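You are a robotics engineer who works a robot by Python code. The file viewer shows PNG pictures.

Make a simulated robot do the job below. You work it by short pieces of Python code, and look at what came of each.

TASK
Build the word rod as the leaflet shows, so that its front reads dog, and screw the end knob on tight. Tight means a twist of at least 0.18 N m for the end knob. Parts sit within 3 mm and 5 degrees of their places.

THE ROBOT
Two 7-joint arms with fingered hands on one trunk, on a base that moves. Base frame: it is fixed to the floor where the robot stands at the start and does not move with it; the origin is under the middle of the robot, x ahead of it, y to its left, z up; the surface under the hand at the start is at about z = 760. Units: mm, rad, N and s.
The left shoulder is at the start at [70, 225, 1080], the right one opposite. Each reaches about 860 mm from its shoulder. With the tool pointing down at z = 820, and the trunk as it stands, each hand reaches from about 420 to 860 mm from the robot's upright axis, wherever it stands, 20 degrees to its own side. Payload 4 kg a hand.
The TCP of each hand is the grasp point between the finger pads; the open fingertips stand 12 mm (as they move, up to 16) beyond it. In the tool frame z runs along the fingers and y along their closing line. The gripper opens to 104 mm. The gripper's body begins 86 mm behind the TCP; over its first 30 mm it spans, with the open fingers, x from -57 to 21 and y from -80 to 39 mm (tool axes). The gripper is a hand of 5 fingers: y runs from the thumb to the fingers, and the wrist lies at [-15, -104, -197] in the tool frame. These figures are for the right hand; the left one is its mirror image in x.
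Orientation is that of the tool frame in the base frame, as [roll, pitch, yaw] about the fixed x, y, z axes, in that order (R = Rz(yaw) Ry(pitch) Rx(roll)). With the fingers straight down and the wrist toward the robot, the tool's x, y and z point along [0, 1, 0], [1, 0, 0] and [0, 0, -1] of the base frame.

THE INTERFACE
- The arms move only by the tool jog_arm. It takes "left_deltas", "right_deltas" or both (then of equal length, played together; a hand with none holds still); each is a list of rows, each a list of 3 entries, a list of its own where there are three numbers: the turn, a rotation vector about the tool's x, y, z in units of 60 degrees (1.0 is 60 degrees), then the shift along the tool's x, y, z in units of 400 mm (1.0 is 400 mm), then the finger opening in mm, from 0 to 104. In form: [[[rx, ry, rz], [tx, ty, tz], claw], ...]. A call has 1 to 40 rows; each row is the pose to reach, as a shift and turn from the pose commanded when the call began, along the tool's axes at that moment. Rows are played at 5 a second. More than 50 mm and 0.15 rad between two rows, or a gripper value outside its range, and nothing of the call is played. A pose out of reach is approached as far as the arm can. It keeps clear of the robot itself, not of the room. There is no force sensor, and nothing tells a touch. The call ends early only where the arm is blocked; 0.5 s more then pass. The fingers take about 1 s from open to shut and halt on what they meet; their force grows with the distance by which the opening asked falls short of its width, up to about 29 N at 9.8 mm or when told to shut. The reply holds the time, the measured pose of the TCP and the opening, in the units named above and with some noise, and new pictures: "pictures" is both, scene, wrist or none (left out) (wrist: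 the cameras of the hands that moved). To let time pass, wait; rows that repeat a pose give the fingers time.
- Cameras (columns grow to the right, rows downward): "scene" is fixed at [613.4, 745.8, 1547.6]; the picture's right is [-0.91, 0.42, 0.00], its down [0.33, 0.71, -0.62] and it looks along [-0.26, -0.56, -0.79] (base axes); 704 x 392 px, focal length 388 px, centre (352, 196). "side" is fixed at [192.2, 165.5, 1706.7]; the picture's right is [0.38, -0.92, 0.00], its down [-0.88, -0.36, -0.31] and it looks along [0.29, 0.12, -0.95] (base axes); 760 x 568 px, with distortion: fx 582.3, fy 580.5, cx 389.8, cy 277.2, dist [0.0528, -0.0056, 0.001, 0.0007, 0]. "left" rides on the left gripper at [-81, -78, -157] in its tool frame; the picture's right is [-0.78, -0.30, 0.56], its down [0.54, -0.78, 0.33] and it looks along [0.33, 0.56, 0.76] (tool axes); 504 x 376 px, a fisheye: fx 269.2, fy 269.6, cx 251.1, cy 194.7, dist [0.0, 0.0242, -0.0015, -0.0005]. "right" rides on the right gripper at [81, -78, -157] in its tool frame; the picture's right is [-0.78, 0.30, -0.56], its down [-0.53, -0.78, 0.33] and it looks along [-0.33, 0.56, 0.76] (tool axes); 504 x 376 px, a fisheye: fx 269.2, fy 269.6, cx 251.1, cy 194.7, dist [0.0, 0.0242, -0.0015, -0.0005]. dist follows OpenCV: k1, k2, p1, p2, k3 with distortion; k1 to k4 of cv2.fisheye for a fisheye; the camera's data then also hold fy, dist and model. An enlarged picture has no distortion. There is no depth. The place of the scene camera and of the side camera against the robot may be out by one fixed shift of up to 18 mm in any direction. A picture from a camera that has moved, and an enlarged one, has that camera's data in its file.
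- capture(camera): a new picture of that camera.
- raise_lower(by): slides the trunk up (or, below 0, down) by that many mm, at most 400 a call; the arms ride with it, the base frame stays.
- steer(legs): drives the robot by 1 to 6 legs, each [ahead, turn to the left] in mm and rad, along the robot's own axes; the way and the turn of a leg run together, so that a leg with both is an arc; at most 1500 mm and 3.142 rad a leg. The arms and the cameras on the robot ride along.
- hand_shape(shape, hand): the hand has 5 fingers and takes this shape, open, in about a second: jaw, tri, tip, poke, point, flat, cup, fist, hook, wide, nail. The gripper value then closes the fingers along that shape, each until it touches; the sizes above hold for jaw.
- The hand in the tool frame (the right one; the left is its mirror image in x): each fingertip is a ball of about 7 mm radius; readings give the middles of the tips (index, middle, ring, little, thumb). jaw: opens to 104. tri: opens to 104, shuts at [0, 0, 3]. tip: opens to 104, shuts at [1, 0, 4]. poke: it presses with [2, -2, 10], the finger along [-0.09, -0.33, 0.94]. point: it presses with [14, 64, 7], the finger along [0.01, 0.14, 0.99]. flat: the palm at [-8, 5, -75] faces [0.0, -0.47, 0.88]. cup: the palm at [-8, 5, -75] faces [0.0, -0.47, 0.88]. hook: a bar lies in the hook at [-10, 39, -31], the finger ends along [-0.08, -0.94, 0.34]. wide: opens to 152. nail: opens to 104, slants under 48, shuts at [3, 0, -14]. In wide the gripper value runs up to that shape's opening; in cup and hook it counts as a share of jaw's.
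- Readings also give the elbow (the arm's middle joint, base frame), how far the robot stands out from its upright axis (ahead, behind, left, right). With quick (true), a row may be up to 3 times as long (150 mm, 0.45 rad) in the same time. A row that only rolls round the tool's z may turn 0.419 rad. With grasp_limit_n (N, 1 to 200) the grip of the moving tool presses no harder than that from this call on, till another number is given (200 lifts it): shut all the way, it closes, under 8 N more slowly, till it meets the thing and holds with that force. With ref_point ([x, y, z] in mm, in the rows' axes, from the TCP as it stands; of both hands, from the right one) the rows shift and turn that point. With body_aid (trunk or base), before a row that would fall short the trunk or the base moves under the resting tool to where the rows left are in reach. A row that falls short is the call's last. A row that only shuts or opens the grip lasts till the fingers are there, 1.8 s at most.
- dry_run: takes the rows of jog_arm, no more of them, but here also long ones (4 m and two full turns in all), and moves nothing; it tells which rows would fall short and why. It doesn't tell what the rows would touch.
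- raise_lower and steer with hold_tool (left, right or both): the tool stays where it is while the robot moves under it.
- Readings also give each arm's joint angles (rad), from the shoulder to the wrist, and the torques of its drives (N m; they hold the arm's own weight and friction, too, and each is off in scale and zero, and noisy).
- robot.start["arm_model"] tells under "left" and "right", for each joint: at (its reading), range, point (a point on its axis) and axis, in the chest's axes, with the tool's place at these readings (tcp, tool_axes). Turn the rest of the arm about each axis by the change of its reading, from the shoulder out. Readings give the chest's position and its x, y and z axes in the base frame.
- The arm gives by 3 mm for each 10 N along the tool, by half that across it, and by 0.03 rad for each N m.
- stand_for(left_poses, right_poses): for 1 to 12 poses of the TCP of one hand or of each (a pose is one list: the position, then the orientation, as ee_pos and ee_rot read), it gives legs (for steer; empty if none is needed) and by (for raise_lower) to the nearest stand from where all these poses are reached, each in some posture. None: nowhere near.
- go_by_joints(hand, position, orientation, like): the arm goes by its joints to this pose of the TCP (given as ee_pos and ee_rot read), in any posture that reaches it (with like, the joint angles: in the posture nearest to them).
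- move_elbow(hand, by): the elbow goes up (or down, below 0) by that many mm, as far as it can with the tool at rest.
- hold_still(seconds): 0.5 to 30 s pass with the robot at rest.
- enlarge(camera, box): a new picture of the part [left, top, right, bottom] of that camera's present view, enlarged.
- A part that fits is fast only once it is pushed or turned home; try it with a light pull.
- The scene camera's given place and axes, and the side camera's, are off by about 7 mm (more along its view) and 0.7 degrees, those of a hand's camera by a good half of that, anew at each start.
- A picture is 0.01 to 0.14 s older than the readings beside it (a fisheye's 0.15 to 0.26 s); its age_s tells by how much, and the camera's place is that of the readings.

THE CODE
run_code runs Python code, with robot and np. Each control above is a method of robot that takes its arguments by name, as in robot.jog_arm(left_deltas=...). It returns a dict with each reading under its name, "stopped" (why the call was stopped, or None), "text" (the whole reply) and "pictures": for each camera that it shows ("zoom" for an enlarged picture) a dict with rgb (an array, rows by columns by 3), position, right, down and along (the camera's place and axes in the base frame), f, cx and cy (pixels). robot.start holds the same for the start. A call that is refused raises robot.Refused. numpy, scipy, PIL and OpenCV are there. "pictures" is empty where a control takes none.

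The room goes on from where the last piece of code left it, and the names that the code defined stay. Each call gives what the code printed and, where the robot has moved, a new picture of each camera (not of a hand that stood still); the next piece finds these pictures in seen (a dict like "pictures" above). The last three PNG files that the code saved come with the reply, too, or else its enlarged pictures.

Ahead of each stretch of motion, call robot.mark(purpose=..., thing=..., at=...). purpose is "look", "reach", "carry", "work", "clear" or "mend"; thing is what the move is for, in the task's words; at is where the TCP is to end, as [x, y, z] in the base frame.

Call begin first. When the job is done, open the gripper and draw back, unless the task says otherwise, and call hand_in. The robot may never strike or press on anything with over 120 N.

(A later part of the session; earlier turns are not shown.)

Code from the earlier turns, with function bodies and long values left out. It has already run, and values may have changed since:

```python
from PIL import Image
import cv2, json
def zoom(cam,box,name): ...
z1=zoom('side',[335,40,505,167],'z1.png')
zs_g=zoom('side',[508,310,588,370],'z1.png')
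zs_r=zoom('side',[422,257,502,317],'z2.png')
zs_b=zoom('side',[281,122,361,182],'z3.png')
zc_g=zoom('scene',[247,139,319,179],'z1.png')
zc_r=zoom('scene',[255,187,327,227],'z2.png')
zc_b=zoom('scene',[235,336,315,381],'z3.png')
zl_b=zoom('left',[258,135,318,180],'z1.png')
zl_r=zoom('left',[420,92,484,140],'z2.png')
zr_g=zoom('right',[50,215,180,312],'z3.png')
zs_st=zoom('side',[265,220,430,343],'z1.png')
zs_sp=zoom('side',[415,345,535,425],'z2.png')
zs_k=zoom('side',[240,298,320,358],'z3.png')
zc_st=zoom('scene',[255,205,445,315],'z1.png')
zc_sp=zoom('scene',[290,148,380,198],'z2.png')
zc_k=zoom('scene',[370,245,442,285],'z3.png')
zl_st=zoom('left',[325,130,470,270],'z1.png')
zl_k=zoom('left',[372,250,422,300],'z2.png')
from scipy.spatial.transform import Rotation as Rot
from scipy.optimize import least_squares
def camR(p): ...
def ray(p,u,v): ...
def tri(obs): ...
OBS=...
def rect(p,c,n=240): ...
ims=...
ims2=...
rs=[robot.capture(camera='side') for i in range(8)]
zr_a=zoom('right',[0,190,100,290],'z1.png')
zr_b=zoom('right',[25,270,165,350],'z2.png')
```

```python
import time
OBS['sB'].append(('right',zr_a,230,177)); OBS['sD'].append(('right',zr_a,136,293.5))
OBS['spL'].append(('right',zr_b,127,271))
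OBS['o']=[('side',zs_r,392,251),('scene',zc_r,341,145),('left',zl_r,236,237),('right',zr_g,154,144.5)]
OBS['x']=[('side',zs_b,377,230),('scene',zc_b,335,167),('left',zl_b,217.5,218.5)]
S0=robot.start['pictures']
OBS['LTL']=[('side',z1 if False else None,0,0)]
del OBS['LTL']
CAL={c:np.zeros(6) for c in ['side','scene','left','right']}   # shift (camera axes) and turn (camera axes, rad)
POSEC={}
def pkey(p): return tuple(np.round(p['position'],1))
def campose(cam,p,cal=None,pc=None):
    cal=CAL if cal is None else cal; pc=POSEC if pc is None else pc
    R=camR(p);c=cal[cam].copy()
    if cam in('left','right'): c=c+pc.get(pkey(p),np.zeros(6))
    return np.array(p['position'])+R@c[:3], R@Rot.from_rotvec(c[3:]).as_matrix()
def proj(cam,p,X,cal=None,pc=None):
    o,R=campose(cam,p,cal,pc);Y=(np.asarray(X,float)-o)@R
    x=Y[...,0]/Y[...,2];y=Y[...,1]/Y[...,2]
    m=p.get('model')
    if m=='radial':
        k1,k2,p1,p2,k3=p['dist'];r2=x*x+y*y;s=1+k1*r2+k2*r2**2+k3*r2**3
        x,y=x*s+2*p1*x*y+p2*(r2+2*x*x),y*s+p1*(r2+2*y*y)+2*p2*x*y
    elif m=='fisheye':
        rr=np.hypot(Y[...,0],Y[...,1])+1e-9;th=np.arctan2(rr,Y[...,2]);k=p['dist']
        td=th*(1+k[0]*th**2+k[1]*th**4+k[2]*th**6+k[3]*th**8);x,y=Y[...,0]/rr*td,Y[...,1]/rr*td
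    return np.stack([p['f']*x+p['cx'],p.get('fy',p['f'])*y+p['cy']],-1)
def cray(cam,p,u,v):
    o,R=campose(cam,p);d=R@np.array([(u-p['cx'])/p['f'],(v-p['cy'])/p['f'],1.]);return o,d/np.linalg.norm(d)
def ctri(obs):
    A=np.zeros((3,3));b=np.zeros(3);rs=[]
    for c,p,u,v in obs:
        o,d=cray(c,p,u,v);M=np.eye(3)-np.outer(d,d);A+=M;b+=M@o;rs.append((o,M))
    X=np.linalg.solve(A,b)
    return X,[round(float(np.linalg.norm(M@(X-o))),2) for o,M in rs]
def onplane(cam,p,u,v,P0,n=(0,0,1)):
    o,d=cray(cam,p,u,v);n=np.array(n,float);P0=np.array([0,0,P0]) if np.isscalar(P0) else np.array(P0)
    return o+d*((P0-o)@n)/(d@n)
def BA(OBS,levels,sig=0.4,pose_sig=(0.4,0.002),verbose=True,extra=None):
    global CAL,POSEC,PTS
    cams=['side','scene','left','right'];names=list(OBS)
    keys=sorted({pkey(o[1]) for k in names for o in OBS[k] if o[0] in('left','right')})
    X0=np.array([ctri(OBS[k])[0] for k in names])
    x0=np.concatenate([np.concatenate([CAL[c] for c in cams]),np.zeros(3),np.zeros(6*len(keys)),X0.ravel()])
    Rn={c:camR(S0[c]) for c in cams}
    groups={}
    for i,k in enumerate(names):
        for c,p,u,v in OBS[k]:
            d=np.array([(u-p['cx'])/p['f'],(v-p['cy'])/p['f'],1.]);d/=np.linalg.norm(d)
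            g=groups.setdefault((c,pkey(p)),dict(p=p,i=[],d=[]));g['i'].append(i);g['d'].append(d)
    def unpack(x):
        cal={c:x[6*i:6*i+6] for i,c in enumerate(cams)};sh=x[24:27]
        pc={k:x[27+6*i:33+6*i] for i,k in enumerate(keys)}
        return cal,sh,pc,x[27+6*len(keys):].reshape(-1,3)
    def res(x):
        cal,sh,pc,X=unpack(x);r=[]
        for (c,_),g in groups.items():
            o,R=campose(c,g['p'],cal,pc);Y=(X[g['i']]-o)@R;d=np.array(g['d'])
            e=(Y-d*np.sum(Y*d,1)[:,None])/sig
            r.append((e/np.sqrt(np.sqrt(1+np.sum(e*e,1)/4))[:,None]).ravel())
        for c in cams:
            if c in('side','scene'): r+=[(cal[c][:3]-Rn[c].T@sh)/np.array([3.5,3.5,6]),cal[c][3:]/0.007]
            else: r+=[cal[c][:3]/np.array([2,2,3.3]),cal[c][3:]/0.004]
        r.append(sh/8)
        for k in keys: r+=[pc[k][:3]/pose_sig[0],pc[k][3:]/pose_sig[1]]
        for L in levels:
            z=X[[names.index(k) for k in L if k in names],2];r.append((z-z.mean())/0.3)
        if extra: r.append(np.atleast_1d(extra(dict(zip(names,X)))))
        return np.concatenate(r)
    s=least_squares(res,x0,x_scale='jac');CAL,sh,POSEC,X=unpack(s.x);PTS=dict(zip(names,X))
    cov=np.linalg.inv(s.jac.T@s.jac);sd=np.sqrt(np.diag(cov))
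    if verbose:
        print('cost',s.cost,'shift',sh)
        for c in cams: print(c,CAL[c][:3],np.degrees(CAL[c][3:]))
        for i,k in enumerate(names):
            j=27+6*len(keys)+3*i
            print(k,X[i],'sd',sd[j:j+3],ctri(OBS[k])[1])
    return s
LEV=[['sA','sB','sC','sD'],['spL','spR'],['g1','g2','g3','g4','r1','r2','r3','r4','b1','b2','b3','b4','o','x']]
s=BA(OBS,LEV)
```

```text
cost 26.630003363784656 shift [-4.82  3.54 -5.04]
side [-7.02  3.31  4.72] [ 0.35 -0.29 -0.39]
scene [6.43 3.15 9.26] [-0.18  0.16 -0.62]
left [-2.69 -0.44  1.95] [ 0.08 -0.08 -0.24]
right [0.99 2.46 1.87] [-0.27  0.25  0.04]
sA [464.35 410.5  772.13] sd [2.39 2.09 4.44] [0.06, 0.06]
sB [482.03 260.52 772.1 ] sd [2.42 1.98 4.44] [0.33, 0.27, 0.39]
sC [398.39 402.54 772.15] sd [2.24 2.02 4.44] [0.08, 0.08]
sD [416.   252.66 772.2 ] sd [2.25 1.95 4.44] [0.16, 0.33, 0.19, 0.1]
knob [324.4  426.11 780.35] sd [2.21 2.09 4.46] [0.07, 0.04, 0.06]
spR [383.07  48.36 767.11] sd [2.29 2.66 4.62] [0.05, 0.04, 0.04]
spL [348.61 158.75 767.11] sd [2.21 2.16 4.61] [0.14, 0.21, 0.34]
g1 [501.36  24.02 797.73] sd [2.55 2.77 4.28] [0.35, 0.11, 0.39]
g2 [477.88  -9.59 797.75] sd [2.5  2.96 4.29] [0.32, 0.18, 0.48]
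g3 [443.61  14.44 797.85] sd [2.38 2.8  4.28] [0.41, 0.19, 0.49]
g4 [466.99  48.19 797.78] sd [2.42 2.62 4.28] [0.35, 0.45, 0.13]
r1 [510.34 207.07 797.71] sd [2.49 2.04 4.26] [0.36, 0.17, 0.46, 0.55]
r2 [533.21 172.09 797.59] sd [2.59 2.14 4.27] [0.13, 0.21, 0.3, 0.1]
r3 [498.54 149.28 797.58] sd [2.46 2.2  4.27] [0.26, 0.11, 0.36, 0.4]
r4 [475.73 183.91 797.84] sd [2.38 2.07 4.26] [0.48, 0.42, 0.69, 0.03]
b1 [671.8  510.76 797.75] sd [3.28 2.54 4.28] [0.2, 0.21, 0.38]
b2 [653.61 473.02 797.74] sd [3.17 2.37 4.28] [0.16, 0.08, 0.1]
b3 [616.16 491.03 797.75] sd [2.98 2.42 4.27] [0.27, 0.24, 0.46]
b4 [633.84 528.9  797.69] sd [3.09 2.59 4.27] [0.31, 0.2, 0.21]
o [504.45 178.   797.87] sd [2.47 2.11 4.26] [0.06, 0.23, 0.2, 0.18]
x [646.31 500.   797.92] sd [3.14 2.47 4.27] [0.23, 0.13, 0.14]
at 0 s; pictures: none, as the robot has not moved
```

```python
def RR(rpy): return Rot.from_euler('xyz',rpy).as_matrix()
def tips(r,h):
    return np.array(r[h+'_ee_pos'])+np.array(r[h+'_fingertips'])@RR(r[h+'_ee_rot']).T
RAW={c:S0[c] for c in S0}
def zoom_at(cam,X,half,raw=None):
    raw=RAW[cam] if raw is None else raw
    u,v=proj(cam,raw,X);H,W=raw['rgb'].shape[:2]
    o,R=campose(cam,raw);h=half*raw['f']/np.linalg.norm(np.asarray(X)-o)
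    asp=W/H if cam in('side','scene') else 1
    b=[max(0,u-h*asp),max(0,v-h),min(W,u+h*asp),min(H,v+h)]
    return robot.enlarge(camera=cam,box=[int(round(x)) for x in b])['pictures']['zoom']
def draw_balls(cam,p,Xs,rad=7,im=None):
    im=p['rgb'].copy() if im is None else im;o,R=campose(cam,p)
    for X in Xs:
        u,v=proj(cam,p,X)-0.5;rr=rad*p['f']/((X-o)@R[:,2])
        cv2.circle(im,(int(u*16),int(v*16)),int(rr*16),(0,255,0),1,cv2.LINE_AA,4)
    return im
def save(im,n): Image.fromarray(im).save(n)
TL=tips(robot.start,'left');TR=tips(robot.start,'right')
a=zoom_at('scene',TL.mean(0)+[-20,0,30],90);save(draw_balls('scene',a,TL),'z1.png')
b=zoom_at('scene',TR.mean(0)+[-20,0,20],70);save(draw_balls('scene',b,TR),'z2.png')
c=zoom_at('side',TR.mean(0)+[-20,0,20],85);save(draw_balls('side',c,TR),'z3.png')
```

```text
at 0 s; pictures: z1.png, z2.png, z3.png
```

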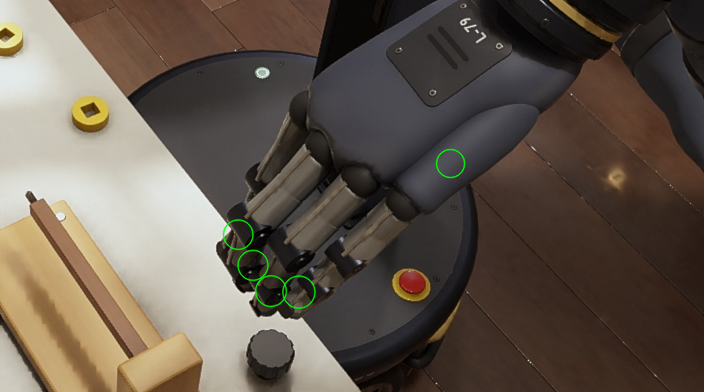

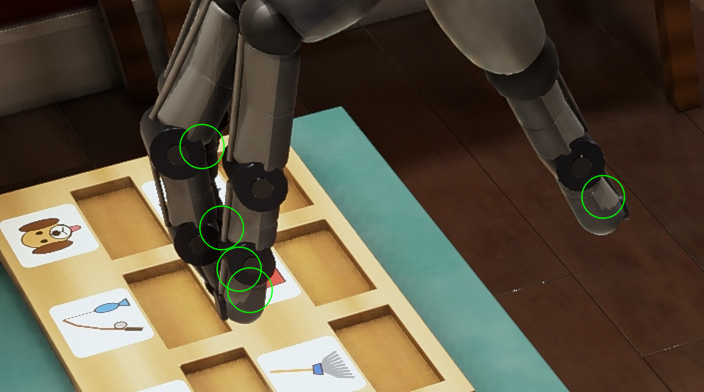

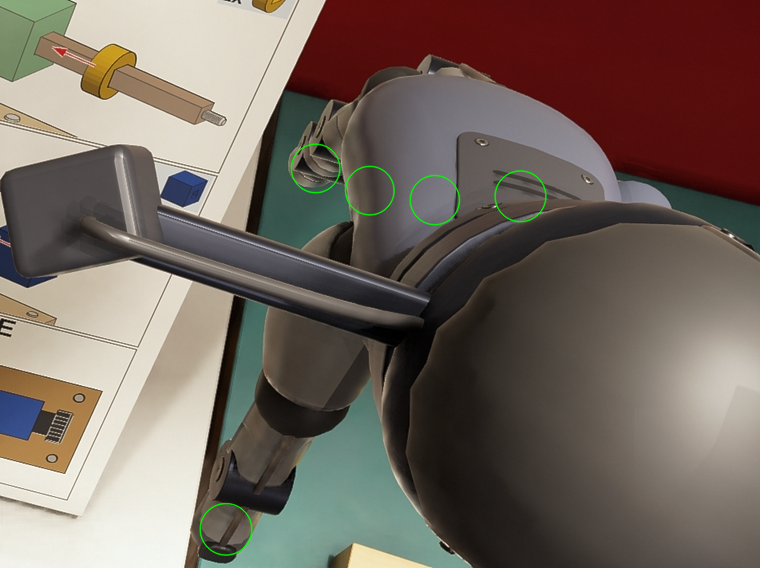

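```python
Xt=np.array([452,285,835.])
a=zoom_at('side',Xt,30);save(a['rgb'],'z1.png')
b=zoom_at('scene',Xt,30);save(b['rgb'],'z2.png')
c=zoom_at('left',Xt,35);save(c['rgb'],'z3.png')
tipS,tipC,tipL=a,b,c
```

```text
at 0 s; pictures: z1.png, z2.png, z3.png
```

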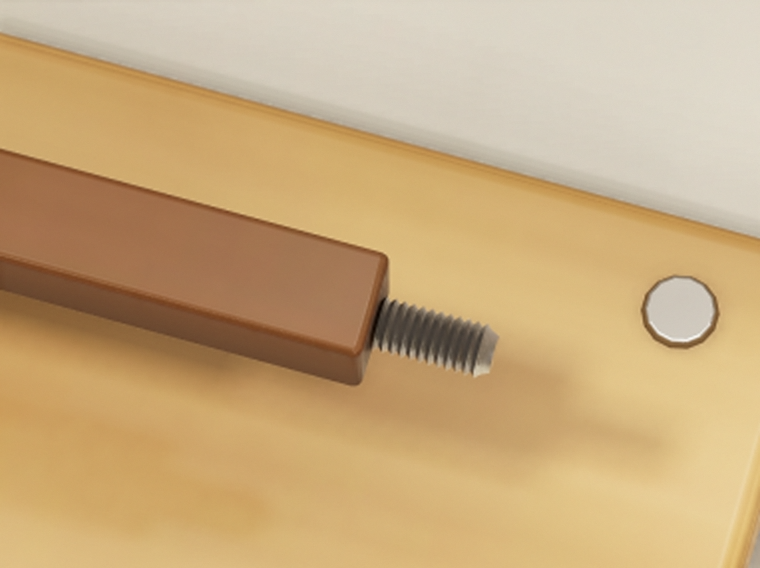

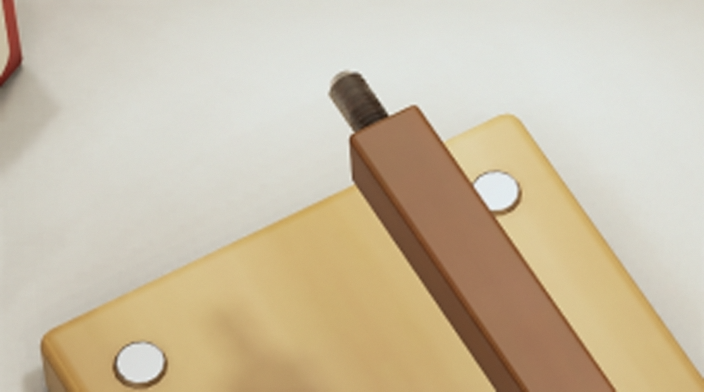

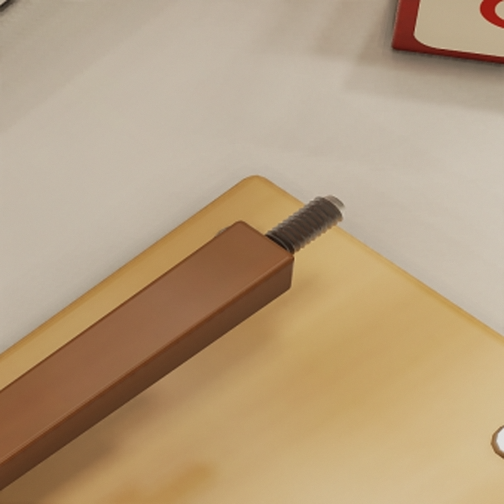

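```python
OBS['rodF']=[('side',tipS,389,252),('scene',tipC,349,137),('left',tipL,241,219)]   # top far corner of the rod's end
OBS['rodN']=[('side',tipS,359,353),('scene',tipC,416,103),('left',tipL,295,255)]
for k in['rodF','rodN']:print(k,*ctri(OBS[k]))
print('post top',ctri([('side',zs_st,92,61),('scene',zc_st,387,264),('left',zl_st,16,263)]),
 ctri([('side',zs_st,163,79),('scene',zc_st,369,226),('left',zl_st,52,236)]),
 ctri([('side',zs_st,117,214),('scene',zc_st,450,186),('left',zl_st,104,300)]),
 ctri([('side',zs_st,44,193),('scene',zc_st,472,220),('left',zl_st,67,326)]))
zr=(ctri(OBS['rodF'])[0][2]+ctri(OBS['rodN'])[0][2])/2
print('rod root',onplane('side',zs_st,158,154,zr),onplane('side',zs_st,147,184,zr))
print('thread tip',onplane('side',tipS,495,353,zr-6))
print('plate',[onplane('side',zs_st,*q,771.5) for q in[(718,268),(653,502),(40,328)]])
# leaflet corners (raw pictures -> rays by search)
def rawtri(obs):
    f=lambda X:np.concatenate([proj(c,RAW[c],X)-[u,v] for c,u,v in obs])
    s=least_squares(f,[600,200,850.]);return s.x,s.fun
print('leaf TL',*rawtri([('side',354,43),('scene',198,289),('left',234,50)]))
print('leaf TR',*rawtri([('side',656,111),('scene',132,118),('right',257,119)]))
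print('leaf BL',*rawtri([('side',339,215),('scene',309,307),('left',340,171)]))
print('leaf BR',*rawtri([('side',576,275),('right',168,237)]))
for q in[(215,341),(580,446),(313,85)]:
    s=least_squares(lambda X:proj('side',RAW['side'],[X[0],X[1],757])-q,[400,200]);print('table',s.x)
AM=robot.start['arm_model']
def FK(h,q,base=(0,0,0),cz=1080.):
    m=AM[h];R=np.eye(3);t=np.zeros(3);pts=[]
    for i in range(7):
        p=np.array(m['point'][i]);a=np.array(m['axis'][i]);a=a/np.linalg.norm(a)
        pts.append(R@p+t)
        Ri=Rot.from_rotvec(a*(q[i]-m['at'][i])).as_matrix()
        t=R@(p-Ri@p)+t;R=R@Ri
    P=R@np.array(m['tcp'])+t;T=R@np.array(m['tool_axes']).T
    B=Rot.from_euler('z',base[2]).as_matrix();o=np.array([base[0],base[1],cz])
    return B@P+o,B@T,np.array(pts)@B.T+o
for h in['left','right']: print(FK(h,AM[h]['at'])[:2])
```

```text
rodF [451.74 283.88 849.66] [0.15, 0.44, 0.53]
rodN [440.27 282.47 850.07] [0.33, 0.44, 0.64]
post top (array([451.26, 459.59, 868.32]), [1.77, 2.63, 0.92]) (array([452.83, 434.59, 870.26]), [0.55, 0.22, 0.49]) (array([403.54, 429.33, 869.47]), [0.94, 1.56, 1.21]) (array([401.09, 453.6 , 869.89]), [0.41, 0.26, 0.61])
rod root [433.48 431.08 849.87] [422.24 429.79 849.87]
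thread tip [447.35 269.95 843.87]
plate [array([495.36, 247.08, 771.5 ]), array([405.15, 235.6 , 771.5 ]), array([378.53, 465.06, 771.5 ])]
leaf TL [ 702.9   444.55 1022.56] [ 0.96 -0.64  0.69 -0.06 -0.34  0.7 ]
leaf TR [ 753.14   27.16 1023.81] [-0.67 -0.38  0.12  0.19  0.91  0.56]
leaf BL [552.14 424.89 762.6 ] [ 0.26 -0.41 -0.42 -0.49 -0.13  1.03]
leaf BR [616.09   6.89 735.79] [-1.92 -0.17  2.51  0.59]
table [266.94 519.48]
table [340.97 -79.53]
table [782.75 585.37]
(array([ 358.8,  493.5, 1074. ]), array([[ 0.,  1.,  0.],
       [ 1., -0., -0.],
       [-0.,  0., -1.]]))
(array([ 507.4,   34.9, 1139.1]), array([[ 0.,  1.,  0.],
       [ 1., -0.,  0.],
       [ 0.,  0., -1.]]))
at 0 s; pictures: none, as the robot has not moved
```

```python
Z=np.array([0,0,1.])
def nrm(v): v=np.array(v,float);return v/np.linalg.norm(v)
def dirv(deg): return np.array([np.cos(np.radians(deg)),np.sin(np.radians(deg)),0])
def frame(y,z):
    z=nrm(z);y=nrm(np.array(y,float)-z*(z@y));return np.array([np.cross(y,z),y,z]).T
def rpy(R): return Rot.from_matrix(R).as_euler('xyz')
def pl(P,R): return [float(x) for x in list(P)+list(rpy(R))]
cd=lambda a:np.cos(np.radians(a)); sd=lambda a:np.sin(np.radians(a))
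U=nrm(PTS['sB']-PTS['sA']+PTS['sD']-PTS['sC']);U[2]=0;U=nrm(U);N=np.cross(Z,U)
print(U,N,np.degrees(np.arctan2(U[1],U[0])))
E=(ctri(OBS['rodF'])[0]+ctri(OBS['rodN'])[0])/2-6*Z
def ins(a,phi=0):
    R=frame(-Z,cd(a)*N-sd(a)*U)
    return Rot.from_rotvec(-U*np.radians(phi)).as_matrix()@R
eg=nrm(PTS['g4']-PTS['g1']+PTS['g3']-PTS['g2']);yg=np.cross(eg,Z)
G=np.mean([PTS['g%d'%i] for i in range(1,5)],0)-21*Z
RD=np.mean([PTS['r%d'%i] for i in range(1,5)],0)-21*Z
BL=np.mean([PTS['b%d'%i] for i in range(1,5)],0)-21*Z
eb=nrm(PTS['b1']-PTS['b2']+PTS['b4']-PTS['b3']);mb=np.cross(eb,Z)
er=nrm(PTS['r4']-PTS['r1']+PTS['r3']-PTS['r2'])
print(eg,yg,eb,mb,er)
PO={}
PO['g_pick']=(G,frame(yg,-cd(30)*Z-sd(30)*eg))
PO['g_in0']=(E+U*45,ins(30));PO['g_in1']=(E-U*129,ins(30))
PO['sp1']=(PTS['spR'],frame(dirv(45),-Z));PO['sp2']=(PTS['spL'],frame(dirv(60),-Z))
PO['sp_in']=(E-U*40,ins(80))
PO['knob']=(PTS['knob'],frame(dirv(70),-Z))
PO['k0']=(E+U*20,ins(90,-90));PO['k1']=(E+U*20,ins(90,45))
for k,(P,R) in PO.items():
    r=robot.stand_for(right_poses=[pl(P,R)]);print(k,r['text'][:200])
r=robot.stand_for(right_poses=[pl(*v) for v in PO.values()]);print(r['text'])
for a in(0,20,30,45):
    r=robot.stand_for(left_poses=[pl(BL,frame(mb,-cd(a)*Z-sd(a)*eb))]);print(a,r['text'])
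```

```text
[ 0.12 -0.99  0.  ] [ 0.99  0.12 -0.  ] -83.28890354034083
[-0.82  0.57  0.  ] [ 0.57  0.82 -0.  ] [ 0.43  0.9  -0.  ] [ 0.9  -0.43  0.  ] [-0.83 -0.55  0.  ]
g_pick legs: []
by: 0.0
g_in0 legs: []
by: 0.0
g_in1 legs: [[0.0, -1.571], [-150.0, 0.0], [0.0, 1.571]]
by: 0.0
sp1 legs: []
by: 0.0
sp2 legs: []
by: 0.0
sp_in legs: []
by: 0.0
knob legs: [[0.0, -1.571], [-150.0, 0.0], [0.0, 1.571]]
by: 0.0
code15:31: UserWarning: Gimbal lock detected. Setting third angle to zero since it is not possible to uniquely determine all angles.
  r=robot.stand_for(right_poses=[pl(P,R)]);print(k,r['text'][:200])
k0 legs: []
by: 0.0
k1 legs: [[75.0, 0.0]]
by: 0.0
code15:32: UserWarning: Gimbal lock detected. Setting third angle to zero since it is not possible to uniquely determine all angles.
  r=robot.stand_for(right_poses=[pl(*v) for v in PO.values()]);print(r['text'])
legs: [[0.0, -1.571], [-150.0, 0.0], [0.0, 1.571]]
by: 0.0
0 legs: [[0.0, 0.785], [106.1, 0.0], [0.0, -0.785]]
by: 0.0
20 legs: [[0.0, 1.107], [167.7, 0.0], [0.0, -1.107]]
by: 0.0
30 legs: [[0.0, 1.25], [237.2, 0.0], [0.0, -1.25]]
by: 0.0
45 legs: [[0.0, 0.983], [270.4, 0.0], [0.0, -0.983]]
by: 0.0
at 0 s; pictures: scene, side
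```

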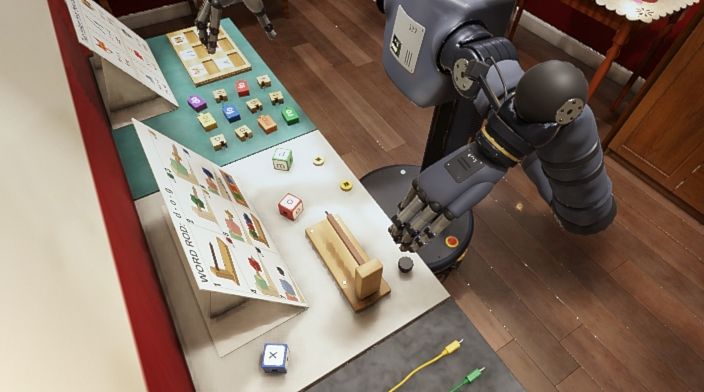

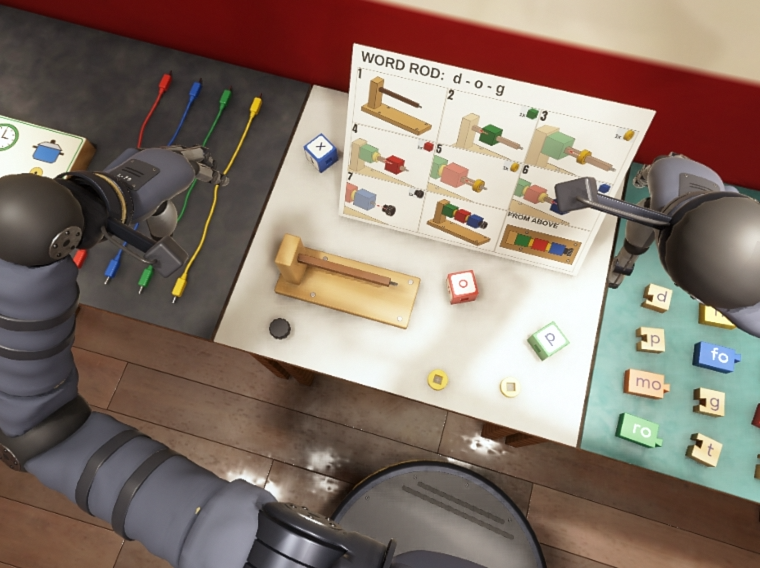

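```python
import warnings; warnings.filterwarnings('ignore')
_M={h:dict(p=np.array(AM[h]['point']),a=np.array([nrm(a) for a in AM[h]['axis']]),q=np.array(AM[h]['at']),tcp=np.array(AM[h]['tcp']),T=np.array(AM[h]['tool_axes']).T,lim=np.array(AM[h]['range'])) for h in AM}
def rod_(a,t):
    K=np.array([[0,-a[2],a[1]],[a[2],0,-a[0]],[-a[1],a[0],0]]);return np.eye(3)+np.sin(t)*K+(1-np.cos(t))*K@K
def fk(h,q):
    m=_M[h];R=np.eye(3);t=np.zeros(3);pts=np.zeros((7,3));ax=np.zeros((7,3))
    for i in range(7):
        pts[i]=R@m['p'][i]+t;ax[i]=R@m['a'][i];Ri=rod_(m['a'][i],q[i]-m['q'][i]);t=R@(m['p'][i]-Ri@m['p'][i])+t;R=R@Ri
    return R@m['tcp']+t,R@m['T'],pts,ax
def tochest(P,R,base,cz):
    B=rod_(Z,base[2]);return B.T@(np.array(P)-[base[0],base[1],cz]),B.T@R
def ik(h,P,R,q0,it=60,null=0.0):
    q=np.array(q0,float);lim=_M[h]['lim']
    for k in range(it):
        p,T,pts,ax=fk(h,q);e=np.concatenate([(P-p)/300,Rot.from_matrix(R@T.T).as_rotvec()])
        if np.linalg.norm(e)<1e-4 and (null==0 or k>8):break
        J=np.vstack([np.cross(ax,p-pts).T/300,ax.T]);Ji=J.T@np.linalg.inv(J@J.T+1e-3*np.eye(6))
        dq=Ji@e
        if null and k<8:
            mid=lim.mean(1);w=(lim[:,1]-lim[:,0])/2;g=-((q-mid)/w)**5/w
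            dq+=null*(np.eye(7)-np.linalg.pinv(J)@J)@g
        dq*=min(1,0.4/np.abs(dq).max());q=np.clip(q+dq,lim[:,0],lim[:,1])
    return q,np.linalg.norm(e)
def margin(h,q): lim=_M[h]['lim'];return np.minimum(q-lim[:,0],lim[:,1]-q)
def bodyclear(h,q):
    p,T,pts,ax=fk(h,q);S=np.vstack([np.linspace(pts[2]*0.5+pts[3]*0.5,pts[3],4),np.linspace(pts[3],pts[5],6)])
    d=np.maximum(np.abs(S-[0,0,-40])-[125,150,170],0);return np.linalg.norm(d,axis=1).min()-55
rng=np.random.default_rng(0)
def allik(h,P,R,base,cz,n=24):
    Pc,Rc=tochest(P,R,base,cz);lim=_M[h]['lim'];out=[]
    for i in range(n):
        q,e=ik(h,Pc,Rc,rng.uniform(lim[:,0],lim[:,1])*0.8,it=40)
        if e<1e-3:
            el=fk(h,q)[2][3];out.append((min(margin(h,q).min(),bodyclear(h,q)/100,(el[2]+cz-860)/100),q,el+[0,0,cz]))
    return sorted(out,key=lambda x:-x[0])
PL={'b%d'%a:(BL,frame(mb,-cd(a)*Z-sd(a)*eb)) for a in(0,30,45)}
t=time.time()
for base,cz in[((0,200,0.117),1080),((0,200,0.117),1180),((0,280,0.117),1080),((0,280,0.117),1180),((0,280,0.117),1260)]:
    s=''
    for h,D in(('right',PO),('left',PL)):
        for k,(P,R) in D.items():
            o=allik(h,P,R,base,cz);s+=' %s:%s'%(k,'%.2f'%o[0][0] if o else '--')
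    print(base,cz,s)
print(time.time()-t)
```

```text
(0, 200, 0.117) 1080  g_pick:0.14 g_in0:0.13 g_in1:0.34 sp1:0.06 sp2:0.06 sp_in:0.49 knob:0.44 k0:0.35 k1:0.88 b0:1.13 b30:0.71 b45:--
(0, 200, 0.117) 1180  g_pick:0.34 g_in0:0.34 g_in1:0.49 sp1:0.26 sp2:0.26 sp_in:0.67 knob:0.43 k0:0.80 k1:0.77 b0:1.05 b30:0.11 b45:--
(0, 280, 0.117) 1080  g_pick:0.18 g_in0:0.01 g_in1:0.30 sp1:0.12 sp2:0.02 sp_in:0.40 knob:0.39 k0:0.48 k1:0.78 b0:0.99 b30:0.91 b45:0.60
(0, 280, 0.117) 1180  g_pick:0.38 g_in0:0.24 g_in1:0.49 sp1:0.31 sp2:0.23 sp_in:0.59 knob:0.55 k0:0.78 k1:0.85 b0:0.94 b30:0.62 b45:--
(0, 280, 0.117) 1260  g_pick:0.59 g_in0:0.48 g_in1:0.67 sp1:0.53 sp2:0.46 sp_in:0.80 knob:0.68 k0:1.08 k1:0.75 b0:0.80 b30:-- b45:--
22.14330220222473
at 0 s; pictures: none, as the robot has not moved
```

```python
FEAT={}
def warp(cam,p,X,e1,e2,half,res):
    n=int(round(half/res));g=np.arange(-n,n+1)*res
    P=X+g[None,:,None]*e1+g[:,None,None]*e2;uv=(proj(cam,p,P)-0.5).astype(np.float32)
    im=p['rgb'].astype(np.float32)
    sc=np.linalg.norm(uv[n,n+1]-uv[n,n])
    if sc>1.3: im=cv2.GaussianBlur(im,(0,0),sc*0.4)
    H,W=im.shape[:2];ok=(uv[...,0]>=0)&(uv[...,0]<W-1)&(uv[...,1]>=0)&(uv[...,1]<H-1)
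    return cv2.remap(im,uv[...,0],uv[...,1],cv2.INTER_CUBIC,borderMode=cv2.BORDER_REPLICATE),ok
def bp(im,res):
    g=np.log(np.clip(im,0,255).mean(2)+25);return (cv2.GaussianBlur(g,(0,0),0.35/res)-cv2.GaussianBlur(g,(0,0),2.0/res)).astype(np.float32)
def addfeat(name,X,e1,e2,half,cam='side',res=0.25):
    X=np.array(X,float);p=zoom_at(cam,X,max(half*1.8,40));w,ok=warp(cam,p,X,e1,e2,half+6,res);m=int(6/res)
    FEAT[name]=dict(X=X,e1=e1,e2=e2,half=half,res=res,ref=bp(w,res)[m:-m,m:-m],rgb=w[m:-m,m:-m])
    OB2[name]=[(cam,{k:v for k,v in p.items() if k!='rgb'},*proj(cam,p,X))];P2[name]=X
def match(cam,name,search=6,thr=0.8):
    F=FEAT[name];X=P2[name];raw=RAW[cam];o,R=campose(cam,raw);n=np.cross(F['e1'],F['e2']);d=nrm(o-X)
    if abs(d@n)<0.4 or (X-o)@R[:,2]<0.45*np.linalg.norm(X-o): return None
    u,v=proj(cam,raw,X);H,W=raw['rgb'].shape[:2];mm=F['half']*raw['f']/np.linalg.norm(o-X)*0.8
    if not(mm<u<W-mm and mm<v<H-mm): return None
    try: p=zoom_at(cam,X,(F['half']+search)*1.5)
    except robot.Refused as e: return None
    w,ok=warp(cam,p,X,F['e1'],F['e2'],F['half']+search,F['res'])
    c=cv2.matchTemplate(bp(w,F['res']),F['ref'],cv2.TM_CCOEFF_NORMED);j,i=np.unravel_index(c.argmax(),c.shape)
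    if c.max()<thr or min(i,j)==0 or i==c.shape[1]-1 or j==c.shape[0]-1: return (None,c.max())
    sp=lambda a,b,d:0.5*(a-d)/(a-2*b+d)
    di=(i+sp(*c[j,i-1:i+2])-(c.shape[1]-1)/2)*F['res'];dj=(j+sp(*c[j-1:j+2,i])-(c.shape[0]-1)/2)*F['res']
    return ((cam,{k:v for k,v in p.items() if k!='rgb'},*proj(cam,p,X+di*F['e1']+dj*F['e2'])),c.max(),di,dj)
def observe(cam,names=None,search=6,thr=0.8):
    s=''
    for k in (names or [k for k in FEAT if k not in GONE]):
        m=match(cam,k,search,thr)
        if m is None: continue
        if m[0] is None: s+=' %s:no(%.2f)'%(k,m[1])
        else: OB2[k].append(m[0]);s+=' %s:%.2f(%.1f,%.1f)'%(k,*m[1:])
    print(cam,s)
OB2={};P2={};GONE=set()
ex,ey=np.array([1.,0,0]),np.array([0,1.,0])
for k in['sA','sB','sC','sD']: addfeat(k,PTS[k],ex,ey,6)
for k in['o','x']: addfeat(k,PTS[k],ex,ey,18)
addfeat('d',G+21*Z,ex,ey,17)
for k in['spL','spR']: addfeat(k,PTS[k],ex,ey,11)
LTL=np.array([702.9,444.5,1022.6]);LTR=np.array([753.1,27.2,1023.]);LBL=np.array([552.1,424.9,761.])
l1=nrm(LTR-LTL);l2=nrm((LBL-LTL)-l1*((LBL-LTL)@l1));ln=np.cross(l1,l2)
for i,(u,v) in enumerate([(372,58),(425,68),(480,80),(378,90),(420,124),(488,133),(534,113),(627,135),(582,155),(365,155),(395,163),(430,147),(476,183),(388,208),(362,197),(455,215),(530,220),(535,246),(570,252)]):
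    r=RAW['side'];s=least_squares(lambda a:proj('side',r,LTL+a[0]*l1+a[1]*l2)-[u,v],[100,100]);addfeat('L%d'%i,LTL+s.x[0]*l1+s.x[1]*l2,l1,l2,14)
for i,(u,v) in enumerate([(660,296),(653,339),(648,383),(640,431),(718,355),(712,401),(705,448)]):
    s=least_squares(lambda X:proj('side',RAW['side'],[X[0],X[1],775])-[u,v],[400,200]);addfeat('T%d'%i,[*s.x,775],ex,ey,11)
save(np.hstack([cv2.resize(np.clip(F['rgb'],0,255).astype(np.uint8),(60,60)) for F in FEAT.values()]),'z1.png')
for c in['scene','left','right']: observe(c,search=8)
```

```text
scene  sA:no(0.40) sB:no(0.72) sC:no(0.39) sD:no(0.63) o:0.90(0.0,-0.2) x:0.91(-0.1,-0.6) d:0.90(-0.1,-0.5) spL:no(0.51) spR:no(0.59) L0:0.97(3.3,2.4) L1:0.90(3.2,2.2) L2:0.84(2.9,1.7) L3:0.99(3.0,2.4) L4:0.99(2.3,1.7) L9:0.99(2.3,2.0) L10:0.97(2.0,1.6) L11:0.99(2.0,1.5) T0:0.94(-1.5,-3.6) T1:0.91(-1.4,-3.3) T2:0.99(-1.5,-3.3) T3:0.98(-1.6,-3.1) T4:0.99(-1.7,-4.1) T5:0.91(-1.6,-3.6) T6:0.88(-1.3,-3.2)
left  sA:no(0.67) sB:no(0.45) sC:0.94(0.3,0.2) sD:0.91(0.1,0.0) o:0.91(-0.2,0.1) x:0.98(0.3,-0.3) L0:0.95(2.1,-1.3) L1:0.91(1.7,-0.9) L3:0.99(1.7,-1.3) L4:0.98(1.2,-0.9) L5:0.99(0.7,-0.2) L9:0.98(1.1,-1.0) L10:0.99(0.9,-0.8) L11:0.98(0.9,-0.6) L12:0.98(0.4,-0.1) L13:1.00(0.5,-0.2) L14:0.98(0.6,-0.5) L15:0.99(0.2,0.3) L16:0.98(-0.3,0.7) L17:0.98(-0.6,1.0) L18:0.99(-1.2,1.2)
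right  sB:0.95(-0.2,-0.2) sD:0.93(-0.0,-0.1) o:0.97(-0.0,0.0) d:0.97(-0.1,-0.2) spL:no(0.66) spR:0.82(0.2,-0.7) L0:0.99(-0.5,0.3) L1:0.98(-0.7,0.2) L2:0.96(-0.9,0.2) L3:0.99(-0.5,0.3) L4:0.98(-0.5,0.2) L5:0.99(-0.6,-0.1) L6:0.99(-1.0,-0.2) L7:0.98(-1.1,-0.5) L8:0.98(-0.8,-0.3) L9:0.98(-0.1,0.5) L10:0.99(-0.2,0.5) L11:0.98(-0.4,0.1) L12:0.98(-0.3,0.1) L13:0.99(0.1,0.8) L14:0.98(0.1,0.9) L15:0.99(-0.0,0.4) L16:0.99(-0.1,0.0) L17:0.99(0.1,0.2) L18:0.97(0.0,0.1) T0:0.99(-0.4,-1.2) T1:no(0.30) T2:no(0.77) T3:0.99(-1.3,-1.8) T4:no(0.72) T5:0.98(-0.8,-2.5) T6:0.94(-1.0,-2.7)
at 0 s; pictures: none, as the robot has not moved
```

```python
LOOSE={}
def BA2(verbose=1,pose_sig=(0.5,0.0025),odo=(4,0.006)):
    global CAL,POSEC,PTS,P2,ODO
    cams=['side','scene','left','right']
    ALL={('m',k):v for k,v in OBS.items()};ALL.update({('a',k):v for k,v in OB2.items() if len(v)>1})
    names=list(ALL);idx={k:i for i,k in enumerate(names)}
    keys=sorted({(o[0],pkey(o[1])) for k in names for o in ALL[k] if o[0] in('left','right')})
    X0=np.array([ctri(ALL[k])[0] for k in names])
    nk=len(keys);x0=np.concatenate([np.concatenate([CAL[c] for c in cams]),np.zeros(6),np.zeros(6*nk),X0.ravel()])
    Rn={c:camR(S0[c]) for c in cams};groups={}
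    for i,k in enumerate(names):
        for c,p,u,v in ALL[k]:
            d=nrm([(u-p['cx'])/p['f'],(v-p['cy'])/p['f'],1.])
            g=groups.setdefault((c,pkey(p)),dict(o=np.array(p['position']),R=camR(p),i=[],d=[],s=[]));g['i'].append(i);g['d'].append(d);g['s'].append(0.45 if k[0]=='m' else 0.15)
    for g in groups.values():
        for a in'ids': g[a]=np.array(g[a])
    early={pkey(S0['left']),pkey(S0['right'])}
    L=[[idx[('m',k)] for k in l] for l in LEV]+[[idx[('a',k)] for k in l if ('a',k) in idx] for l in(['sA','sB','sC','sD'],['o','x','d'])]
    def gp(c,k,g,x):
        cc=x[6*cams.index(c):][:6].copy();o,R=g['o'],g['R']
        if c in('left','right'):
            j=keys.index((c,k));cc=cc+x[30+6*j:36+6*j]
        o,R=o+R@cc[:3],R@Rot.from_rotvec(cc[3:]).as_matrix()
        if k in early and MOVED:
            B=rod_(Z,x[29]);o,R=B@o+[x[27],x[28],0],B@R
        return o,R
    def res(x):
        X=x[30+6*nk:].reshape(-1,3);r=[];sh=x[24:27]
        for (c,k),g in groups.items():
            o,R=gp(c,k,g,x);Y=(X[g['i']]-o)@R;d=g['d']
            e=(Y-d*np.sum(Y*d,1)[:,None])/g['s'][:,None]
            r.append((e/np.sqrt(np.sqrt(1+np.sum(e*e,1)/4))[:,None]).ravel())
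        for i,c in enumerate(cams):
            cal=x[6*i:6*i+6]
            if c in('side','scene'): r+=[(cal[:3]-Rn[c].T@sh)/np.array([4,4,7]),cal[3:]/0.007]
            else: r+=[cal[:3]/np.array([2,2,3.5]),cal[3:]/0.004]
        r+=[sh/8,x[27:30]/np.array([odo[0],odo[0],odo[1]])]
        pc=x[30:30+6*nk].reshape(-1,6);r+=[(pc[:,:3]/pose_sig[0]).ravel(),(pc[:,3:]/pose_sig[1]).ravel()]
        for l in L: z=X[l,2];r.append((z-z.mean())/0.25)
        return np.concatenate(r)
    s=least_squares(res,x0,x_scale='jac',max_nfev=25);x=s.x
    CAL={c:x[6*i:6*i+6] for i,c in enumerate(cams)};ODO=x[27:30];POSEC={}
    for (c,k),g in groups.items():
        if c in('left','right'):
            o,R=gp(c,k,g,x);POSEC[k]=np.concatenate([g['R'].T@(o-g['o']),Rot.from_matrix(g['R'].T@R).as_rotvec()])-CAL[c]
    X=x[30+6*nk:].reshape(-1,3)
    for k,Xk in zip(names,X): (PTS if k[0]=='m' else P2)[k[1]]=Xk
    sdv=np.sqrt(np.diag(np.linalg.inv(s.jac.T@s.jac)))
    print('cost %.1f n %d'%(s.cost,len(s.fun)),'shift',x[24:27],'odo',ODO*[1,1,1000])
    for i,c in enumerate(cams): print(c,CAL[c][:3],np.degrees(CAL[c][3:]),'sd',sdv[6*i:6*i+3])
    if verbose:
        for c,k in keys: print(' pose',c,np.array(k),POSEC[k][:3],POSEC[k][3:]*1000)
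    for k in[('m','rodF'),('m','rodN'),('a','d'),('a','o'),('a','sD')]:
        j=30+6*nk+3*idx[k];print(k[1],X[idx[k]],'sd',sdv[j:j+3],ctri(ALL[k])[1])
MOVED=False
t=time.time();BA2();print(time.time()-t)
robot.mark(purpose='reach',thing='green cube',at=[472,19,780])
r=robot.steer(legs=[[0,1.607],[280,0],[0,-1.49]]);print(r['text'])
r=robot.raise_lower(by=120);print(r['text']);ST=r
```

```text
cost 32.9 n 581 shift [-0.61  3.04 -4.01] odo [0. 0. 0.]
side [-6.06 -2.97  7.96] [ 0.09 -0.36 -0.34] sd [1.93 1.91 3.39]
scene [ 2.71  1.65 11.94] [-0.19  0.33 -0.76] sd [2.43 2.76 3.76]
left [-3.11  0.35  3.31] [ 0.25 -0.03 -0.37] sd [1.6  1.71 2.29]
right [1.78 2.81 2.44] [-0.11  0.09  0.18] sd [1.76 1.56 2.35]
 pose left [ 281.6  412.2 1232.9] [-0.19  0.02  0.07] [ 1.72 -0.18 -2.49]
 pose right [ 429.2  117.9 1295.3] [0.11 0.18 0.05] [-0.77  0.59  1.2 ]
rodF [452.69 284.35 852.98] sd [2.21 1.6  3.77] [0.16, 0.16, 0.15]
rodN [441.29 282.95 853.43] sd [2.18 1.6  3.77] [0.08, 0.16, 0.13]
d [473.2   21.5  801.66] sd [2.38 2.31 4.05] [0.01, 0.0, 0.01]
o [504.99 179.13 801.65] sd [2.41 1.72 4.04] [0.01, 0.07, 0.09, 0.05]
sD [417.19 253.37 776.09] sd [2.19 1.59 4.17] [0.05, 0.02, 0.03]
1.0627045631408691
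time_s: 9.5
left_ee_pos: [294.7, 806.9, 1074.1]
left_ee_rot: [3.141, 0.001, 1.68]
left_gripper_width: 103.6
left_shape: jaw
left_fingertips: [[-6.2, 58.2, 2.5], [11.0, 59.5, 3.9], [28.5, 60.2, 0.1], [43.2, 57.1, -19.3], [-0.1, -58.3, 1.8]]
left_joint angles: [0.012, 1.325, 0.934, 1.965, 1.492, -1.908, 0.204]
left_joint torques: [5.28, 13.06, 5.62, 0.26, -0.38, 0.71, 0.07]
left_elbow: [15.3, 833.3, 1015.1]
right_ee_pos: [493.8, 368.0, 1139.8]
right_ee_rot: [-3.14, 0.001, 1.679]
right_gripper_width: 103.8
right_shape: jaw
right_fingertips: [[5.8, 58.4, 3.2], [-10.9, 58.8, 5.1], [-27.3, 59.4, -0.4], [-43.3, 57.1, -19.1], [-0.4, -58.6, 1.5]]
right_joint angles: [1.974, 0.175, -1.246, 1.545, -1.826, 1.838, -1.845]
right_joint torques: [16.37, 1.58, 5.8, -1.23, -0.67, -0.48, 0.13]
right_elbow: [387.6, 56.3, 1216.0]
trunk travel left (down, up): [-575.0, 365.0]
robot x, y, heading: [-8.5, 279.5, 0.107]
stands out: [584.0, 270.0, 612.0, 331.0]
chest position: [-8.5, 278.1, 1080.4]
chest axes: [[0.9941, 0.1088, 0.0001], [-0.1088, 0.9941, -0.0006], [-0.0001, 0.0006, 1.0]]
time_s: 11.6
left_ee_pos: [295.5, 808.3, 1192.2]
left_ee_rot: [3.141, 0.001, 1.682]
left_gripper_width: 103.6
left_shape: jaw
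left_fingertips: [[-6.2, 58.2, 2.5], [11.0, 59.5, 3.9], [28.5, 60.2, 0.1], [43.2, 57.1, -19.3], [-0.1, -58.3, 1.8]]
left_joint angles: [0.009, 1.328, 0.935, 1.962, 1.494, -1.904, 0.204]
left_joint torques: [5.48, 13.96, 5.26, -0.1, -0.24, 0.69, 0.05]
left_elbow: [16.7, 829.5, 1134.2]
right_ee_pos: [493.6, 368.8, 1256.9]
right_ee_rot: [-3.138, 0.001, 1.679]
right_gripper_width: 103.8
right_shape: jaw
right_fingertips: [[5.8, 58.4, 3.2], [-10.9, 58.8, 5.1], [-27.3, 59.4, -0.4], [-43.3, 57.1, -19.1], [-0.4, -58.6, 1.5]]
right_joint angles: [1.979, 0.175, -1.25, 1.541, -1.822, 1.836, -1.847]
right_joint torques: [17.74, 1.64, 6.34, -2.19, -0.51, -0.4, 0.05]
right_elbow: [387.4, 54.4, 1333.1]
trunk travel left (down, up): [-695.0, 245.0]
robot x, y, heading: [-8.5, 279.5, 0.108]
stands out: [584.0, 270.0, 612.0, 331.0]
chest position: [-6.9, 278.4, 1198.4]
chest axes: [[0.994, 0.1097, -0.0004], [-0.1097, 0.994, -0.0004], [0.0003, 0.0004, 1.0]]
at 12 s; pictures: scene, right, left, side
```

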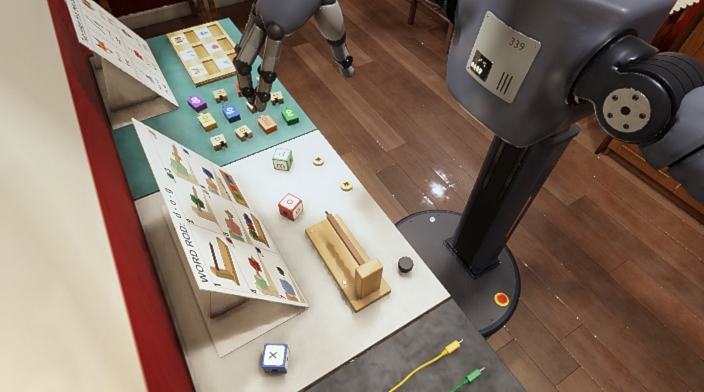

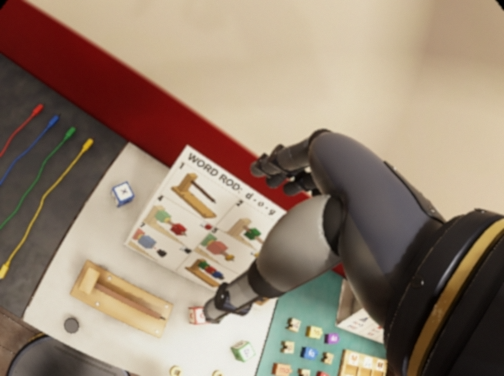

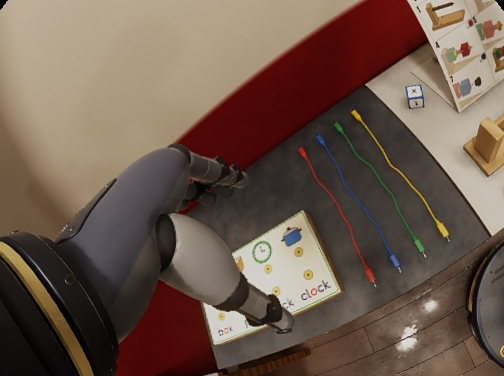

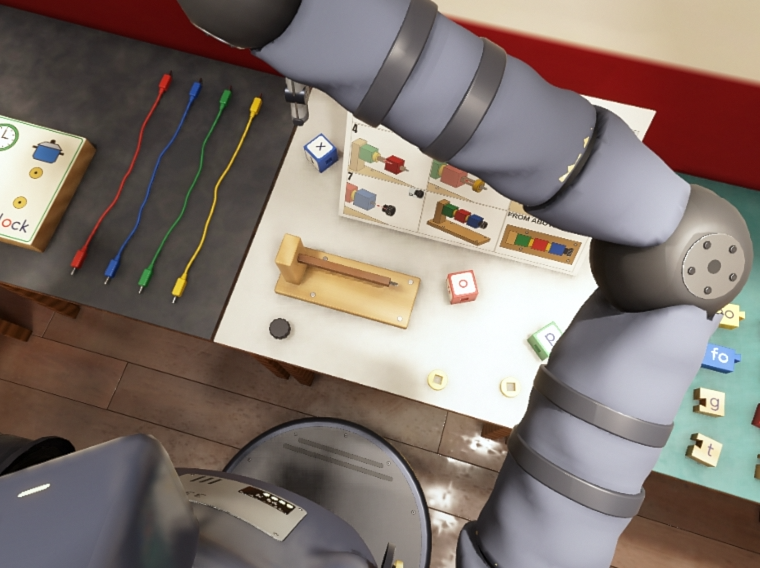

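```python
MOVED=True
def obs(cam,**k):
    RAW[cam]=robot.capture(camera=cam)['pictures'][cam];observe(cam,**k)
obs('right',search=8);obs('left',search=8)
BA2()
BASE=(-8.3,279.,0.1085);CZ=1199.
def geo():
    global U,N,E,G,RD,BL,eg,yg,eb,mb,er
    U=PTS['sB']-PTS['sA']+PTS['sD']-PTS['sC'];U[2]=0;U=nrm(U);N=np.cross(Z,U)
    E=(PTS['rodF']+PTS['rodN'])/2-6*Z
    h=lambda v:nrm([v[0],v[1],0])
    eg=h(PTS['g4']-PTS['g1']+PTS['g3']-PTS['g2']+np.cross(Z,PTS['g1']-PTS['g2']+PTS['g4']-PTS['g3']));yg=np.cross(eg,Z)
    G=np.mean([PTS['g%d'%i] for i in range(1,5)],0)-21*Z
    RD=np.mean([PTS['r%d'%i] for i in range(1,5)],0)-21*Z
    BL=np.mean([PTS['b%d'%i] for i in range(1,5)],0)-21*Z
    eb=h(PTS['b1']-PTS['b2']+PTS['b4']-PTS['b3']);mb=np.cross(eb,Z)
    er=h(PTS['r4']-PTS['r1']+PTS['r3']-PTS['r2'])
geo();print(G,eg,E,U)
for k,(P,R) in PO.items():
    o=allik('right',P,R,BASE,CZ,n=30);print(k)
    for x in o[:3]: print('   %.2f'%x[0],x[1],x[2].round())
```

```text
right  sA:no(0.52) sB:no(0.79) sC:0.83(0.3,4.0) sD:0.86(0.8,4.4) o:no(0.45) x:0.98(-0.2,4.9) d:0.90(1.6,5.5) L0:0.99(-4.3,-0.6) L1:0.98(-4.7,-0.7) L2:0.98(-5.1,-0.8) L3:0.94(-4.4,-0.5) L4:0.95(-5.0,-0.8) L5:0.95(-5.2,-0.9) L6:no(0.16) L7:no(0.09) L8:no(0.13) L9:0.95(-4.6,-1.0) L10:0.95(-4.8,-0.8) L11:0.96(-5.0,-1.0) L12:0.92(-5.7,-1.4) L13:0.94(-4.9,-1.2) L14:0.95(-4.5,-0.8) L15:0.97(-5.4,-1.7) L16:no(0.06) L17:no(0.05) L18:no(0.76) T0:0.97(1.5,7.3) T1:0.94(1.9,6.9) T2:0.98(2.1,6.6) T4:0.98(2.0,7.7)
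left  sA:no(0.29) x:0.94(-5.0,3.8) L3:0.96(-3.1,3.9) L4:0.98(-3.3,3.8) L9:0.96(-2.9,3.7) L10:0.98(-3.0,3.8) L11:0.97(-3.2,3.9) L12:0.94(-3.3,4.0) L13:0.98(-2.8,3.8) L14:0.95(-2.6,3.9)
cost 41.6 n 683 shift [-0.18  4.73 -4.38] odo [0.98 2.27 0.54]
side [-7.94 -4.72  9.89] [ 0.08 -0.37 -0.39] sd [2.21 2.03 2.69]
scene [ 3.4   2.74 12.24] [-0.17  0.32 -0.81] sd [2.17 2.05 2.16]
left [-3.01 -0.06  2.68] [ 0.36 -0.04 -0.45] sd [1.56 1.61 2.25]
right [1.35 2.96 2.13] [-0.18  0.19  0.18] sd [1.63 1.52 2.19]
 pose left [ 227.6  718.9 1350.9] [-0.22 -0.15 -0.28] [ 2.5  -0.58 -1.84]
 pose left [ 281.6  412.2 1232.9] [-2.07  0.87  1.56] [-0.38  0.12 -1.66]
 pose right [ 407.5  441.8 1414.4] [-0.04  0.1   0.08] [-1.47  2.65  0.29]
 pose right [ 429.2  117.9 1295.3] [-1.54 -1.97 -0.37] [ 0.56 -1.55  0.49]
rodF [452.88 286.67 854.51] sd [2.42 2.13 2.94] [0.17, 0.15, 0.15]
rodN [441.52 285.28 854.96] sd [2.4  2.13 2.94] [0.07, 0.14, 0.11]
d [473.51  24.74 803.35] sd [2.72 2.98 3.01] [0.02, 0.02, 0.01, 0.03]
o [505.07 181.85 803.34] sd [2.63 2.46 3.01] [0.01, 0.06, 0.08, 0.05]
sD [417.5  255.77 777.91] sd [2.45 2.21 3.13] [0.05, 0.02, 0.03, 0.0]
[473.58  24.76 781.97] [-0.82  0.57  0.  ] [447.2  285.97 848.73] [ 0.12 -0.99  0.  ]
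g_pick
   0.45 [ 0.29  1.24 -0.98  2.06  0.16 -0.6   0.32] [ 115. -531. 1083.]
   0.45 [ 0.24  1.22 -0.92  2.06  0.18 -0.61  0.28] [ 111. -530. 1078.]
   0.45 [-0.22  0.87 -0.24  2.06  0.47 -0.76 -0.39] [  41. -474.  983.]
g_in0
   0.32 [ 1.16  0.81 -2.13  2.2  -0.3  -0.97 -1.44] [ 287. -451. 1094.]
   0.32 [ 1.15  0.81 -2.11  2.2  -0.29 -0.97 -1.45] [ 284. -453. 1091.]
   0.32 [ 0.91  0.88 -1.83  2.2  -0.25 -0.92 -1.67] [ 244. -467. 1056.]
g_in1
   0.56 [ 0.93  0.3  -1.82  1.95 -0.1  -1.24 -1.66] [ 323. -305. 1002.]
   0.56 [ 0.96  0.29 -1.86  1.95 -0.09 -1.24 -1.62] [ 330. -302. 1010.]
   0.53 [ 0.45  0.31 -1.33  1.95 -0.22 -1.16 -2.17] [ 214. -306.  913.]
sp1
   0.38 [ 0.83  1.38 -1.65  2.13  0.53 -0.4   0.6 ] [ 130. -545. 1142.]
   0.38 [ 0.77  1.38 -1.58  2.13  0.55 -0.41  0.58] [ 127. -545. 1139.]
   0.38 [ 0.52  1.37 -1.3   2.13  0.62 -0.44  0.47] [ 116. -545. 1129.]
sp2
   0.31 [ 1.03  1.11 -1.88  2.21  0.42 -0.56  0.67] [ 207. -512. 1109.]
   0.31 [ 0.49  1.11 -1.26  2.21  0.61 -0.68  0.29] [ 152. -512. 1057.]
   0.31 [-0.26  0.49 -0.2   2.21 -2.42  1.23  2.64] [  13. -378.  911.]
sp_in
   0.67 [ 1.15  0.79 -1.85  1.84 -1.39  0.25 -0.78] [ 291. -447. 1093.]
   0.67 [ 0.83  0.81 -1.44  1.84 -1.6   0.49 -0.73] [ 249. -451. 1037.]
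   0.67 [ 0.67  0.79 -1.24  1.84 -1.67  0.6  -0.74] [ 229. -446. 1011.]
knob
   0.61 [ 1.08  0.26 -1.83  1.9   0.52 -0.91  0.85] [ 354. -291. 1043.]
   0.61 [ 0.55  0.25 -1.27  1.9   0.44 -1.17  0.28] [ 243. -288.  925.]
   0.56 [ 1.26  0.2  -2.01  1.9   0.5  -0.82  1.06] [ 378. -273. 1090.]
k0
   0.87 [ 0.45  0.85 -1.29  1.64  0.7   0.51  1.63] [ 175. -461.  993.]
   0.87 [ 0.56  0.87 -1.44  1.64  0.86  0.56  1.52] [ 193. -464. 1006.]
   0.74 [ 0.69  0.87 -1.63  1.64 -2.13 -0.64 -1.71] [ 214. -465. 1022.]
k1
   0.80 [ 1.05  0.72 -1.6   1.35 -0.65  1.21 -1.01] [ 295. -428. 1068.]
   0.69 [ 0.85  0.7  -1.27  1.35 -0.89  1.32 -0.89] [ 272. -424. 1028.]
   0.64 [ 0.78  0.68 -1.16  1.35  2.18 -1.36  2.29] [ 264. -420. 1015.]
at 12 s; pictures: 212_zoom.png, 213_zoom.png, 214_zoom.png
```

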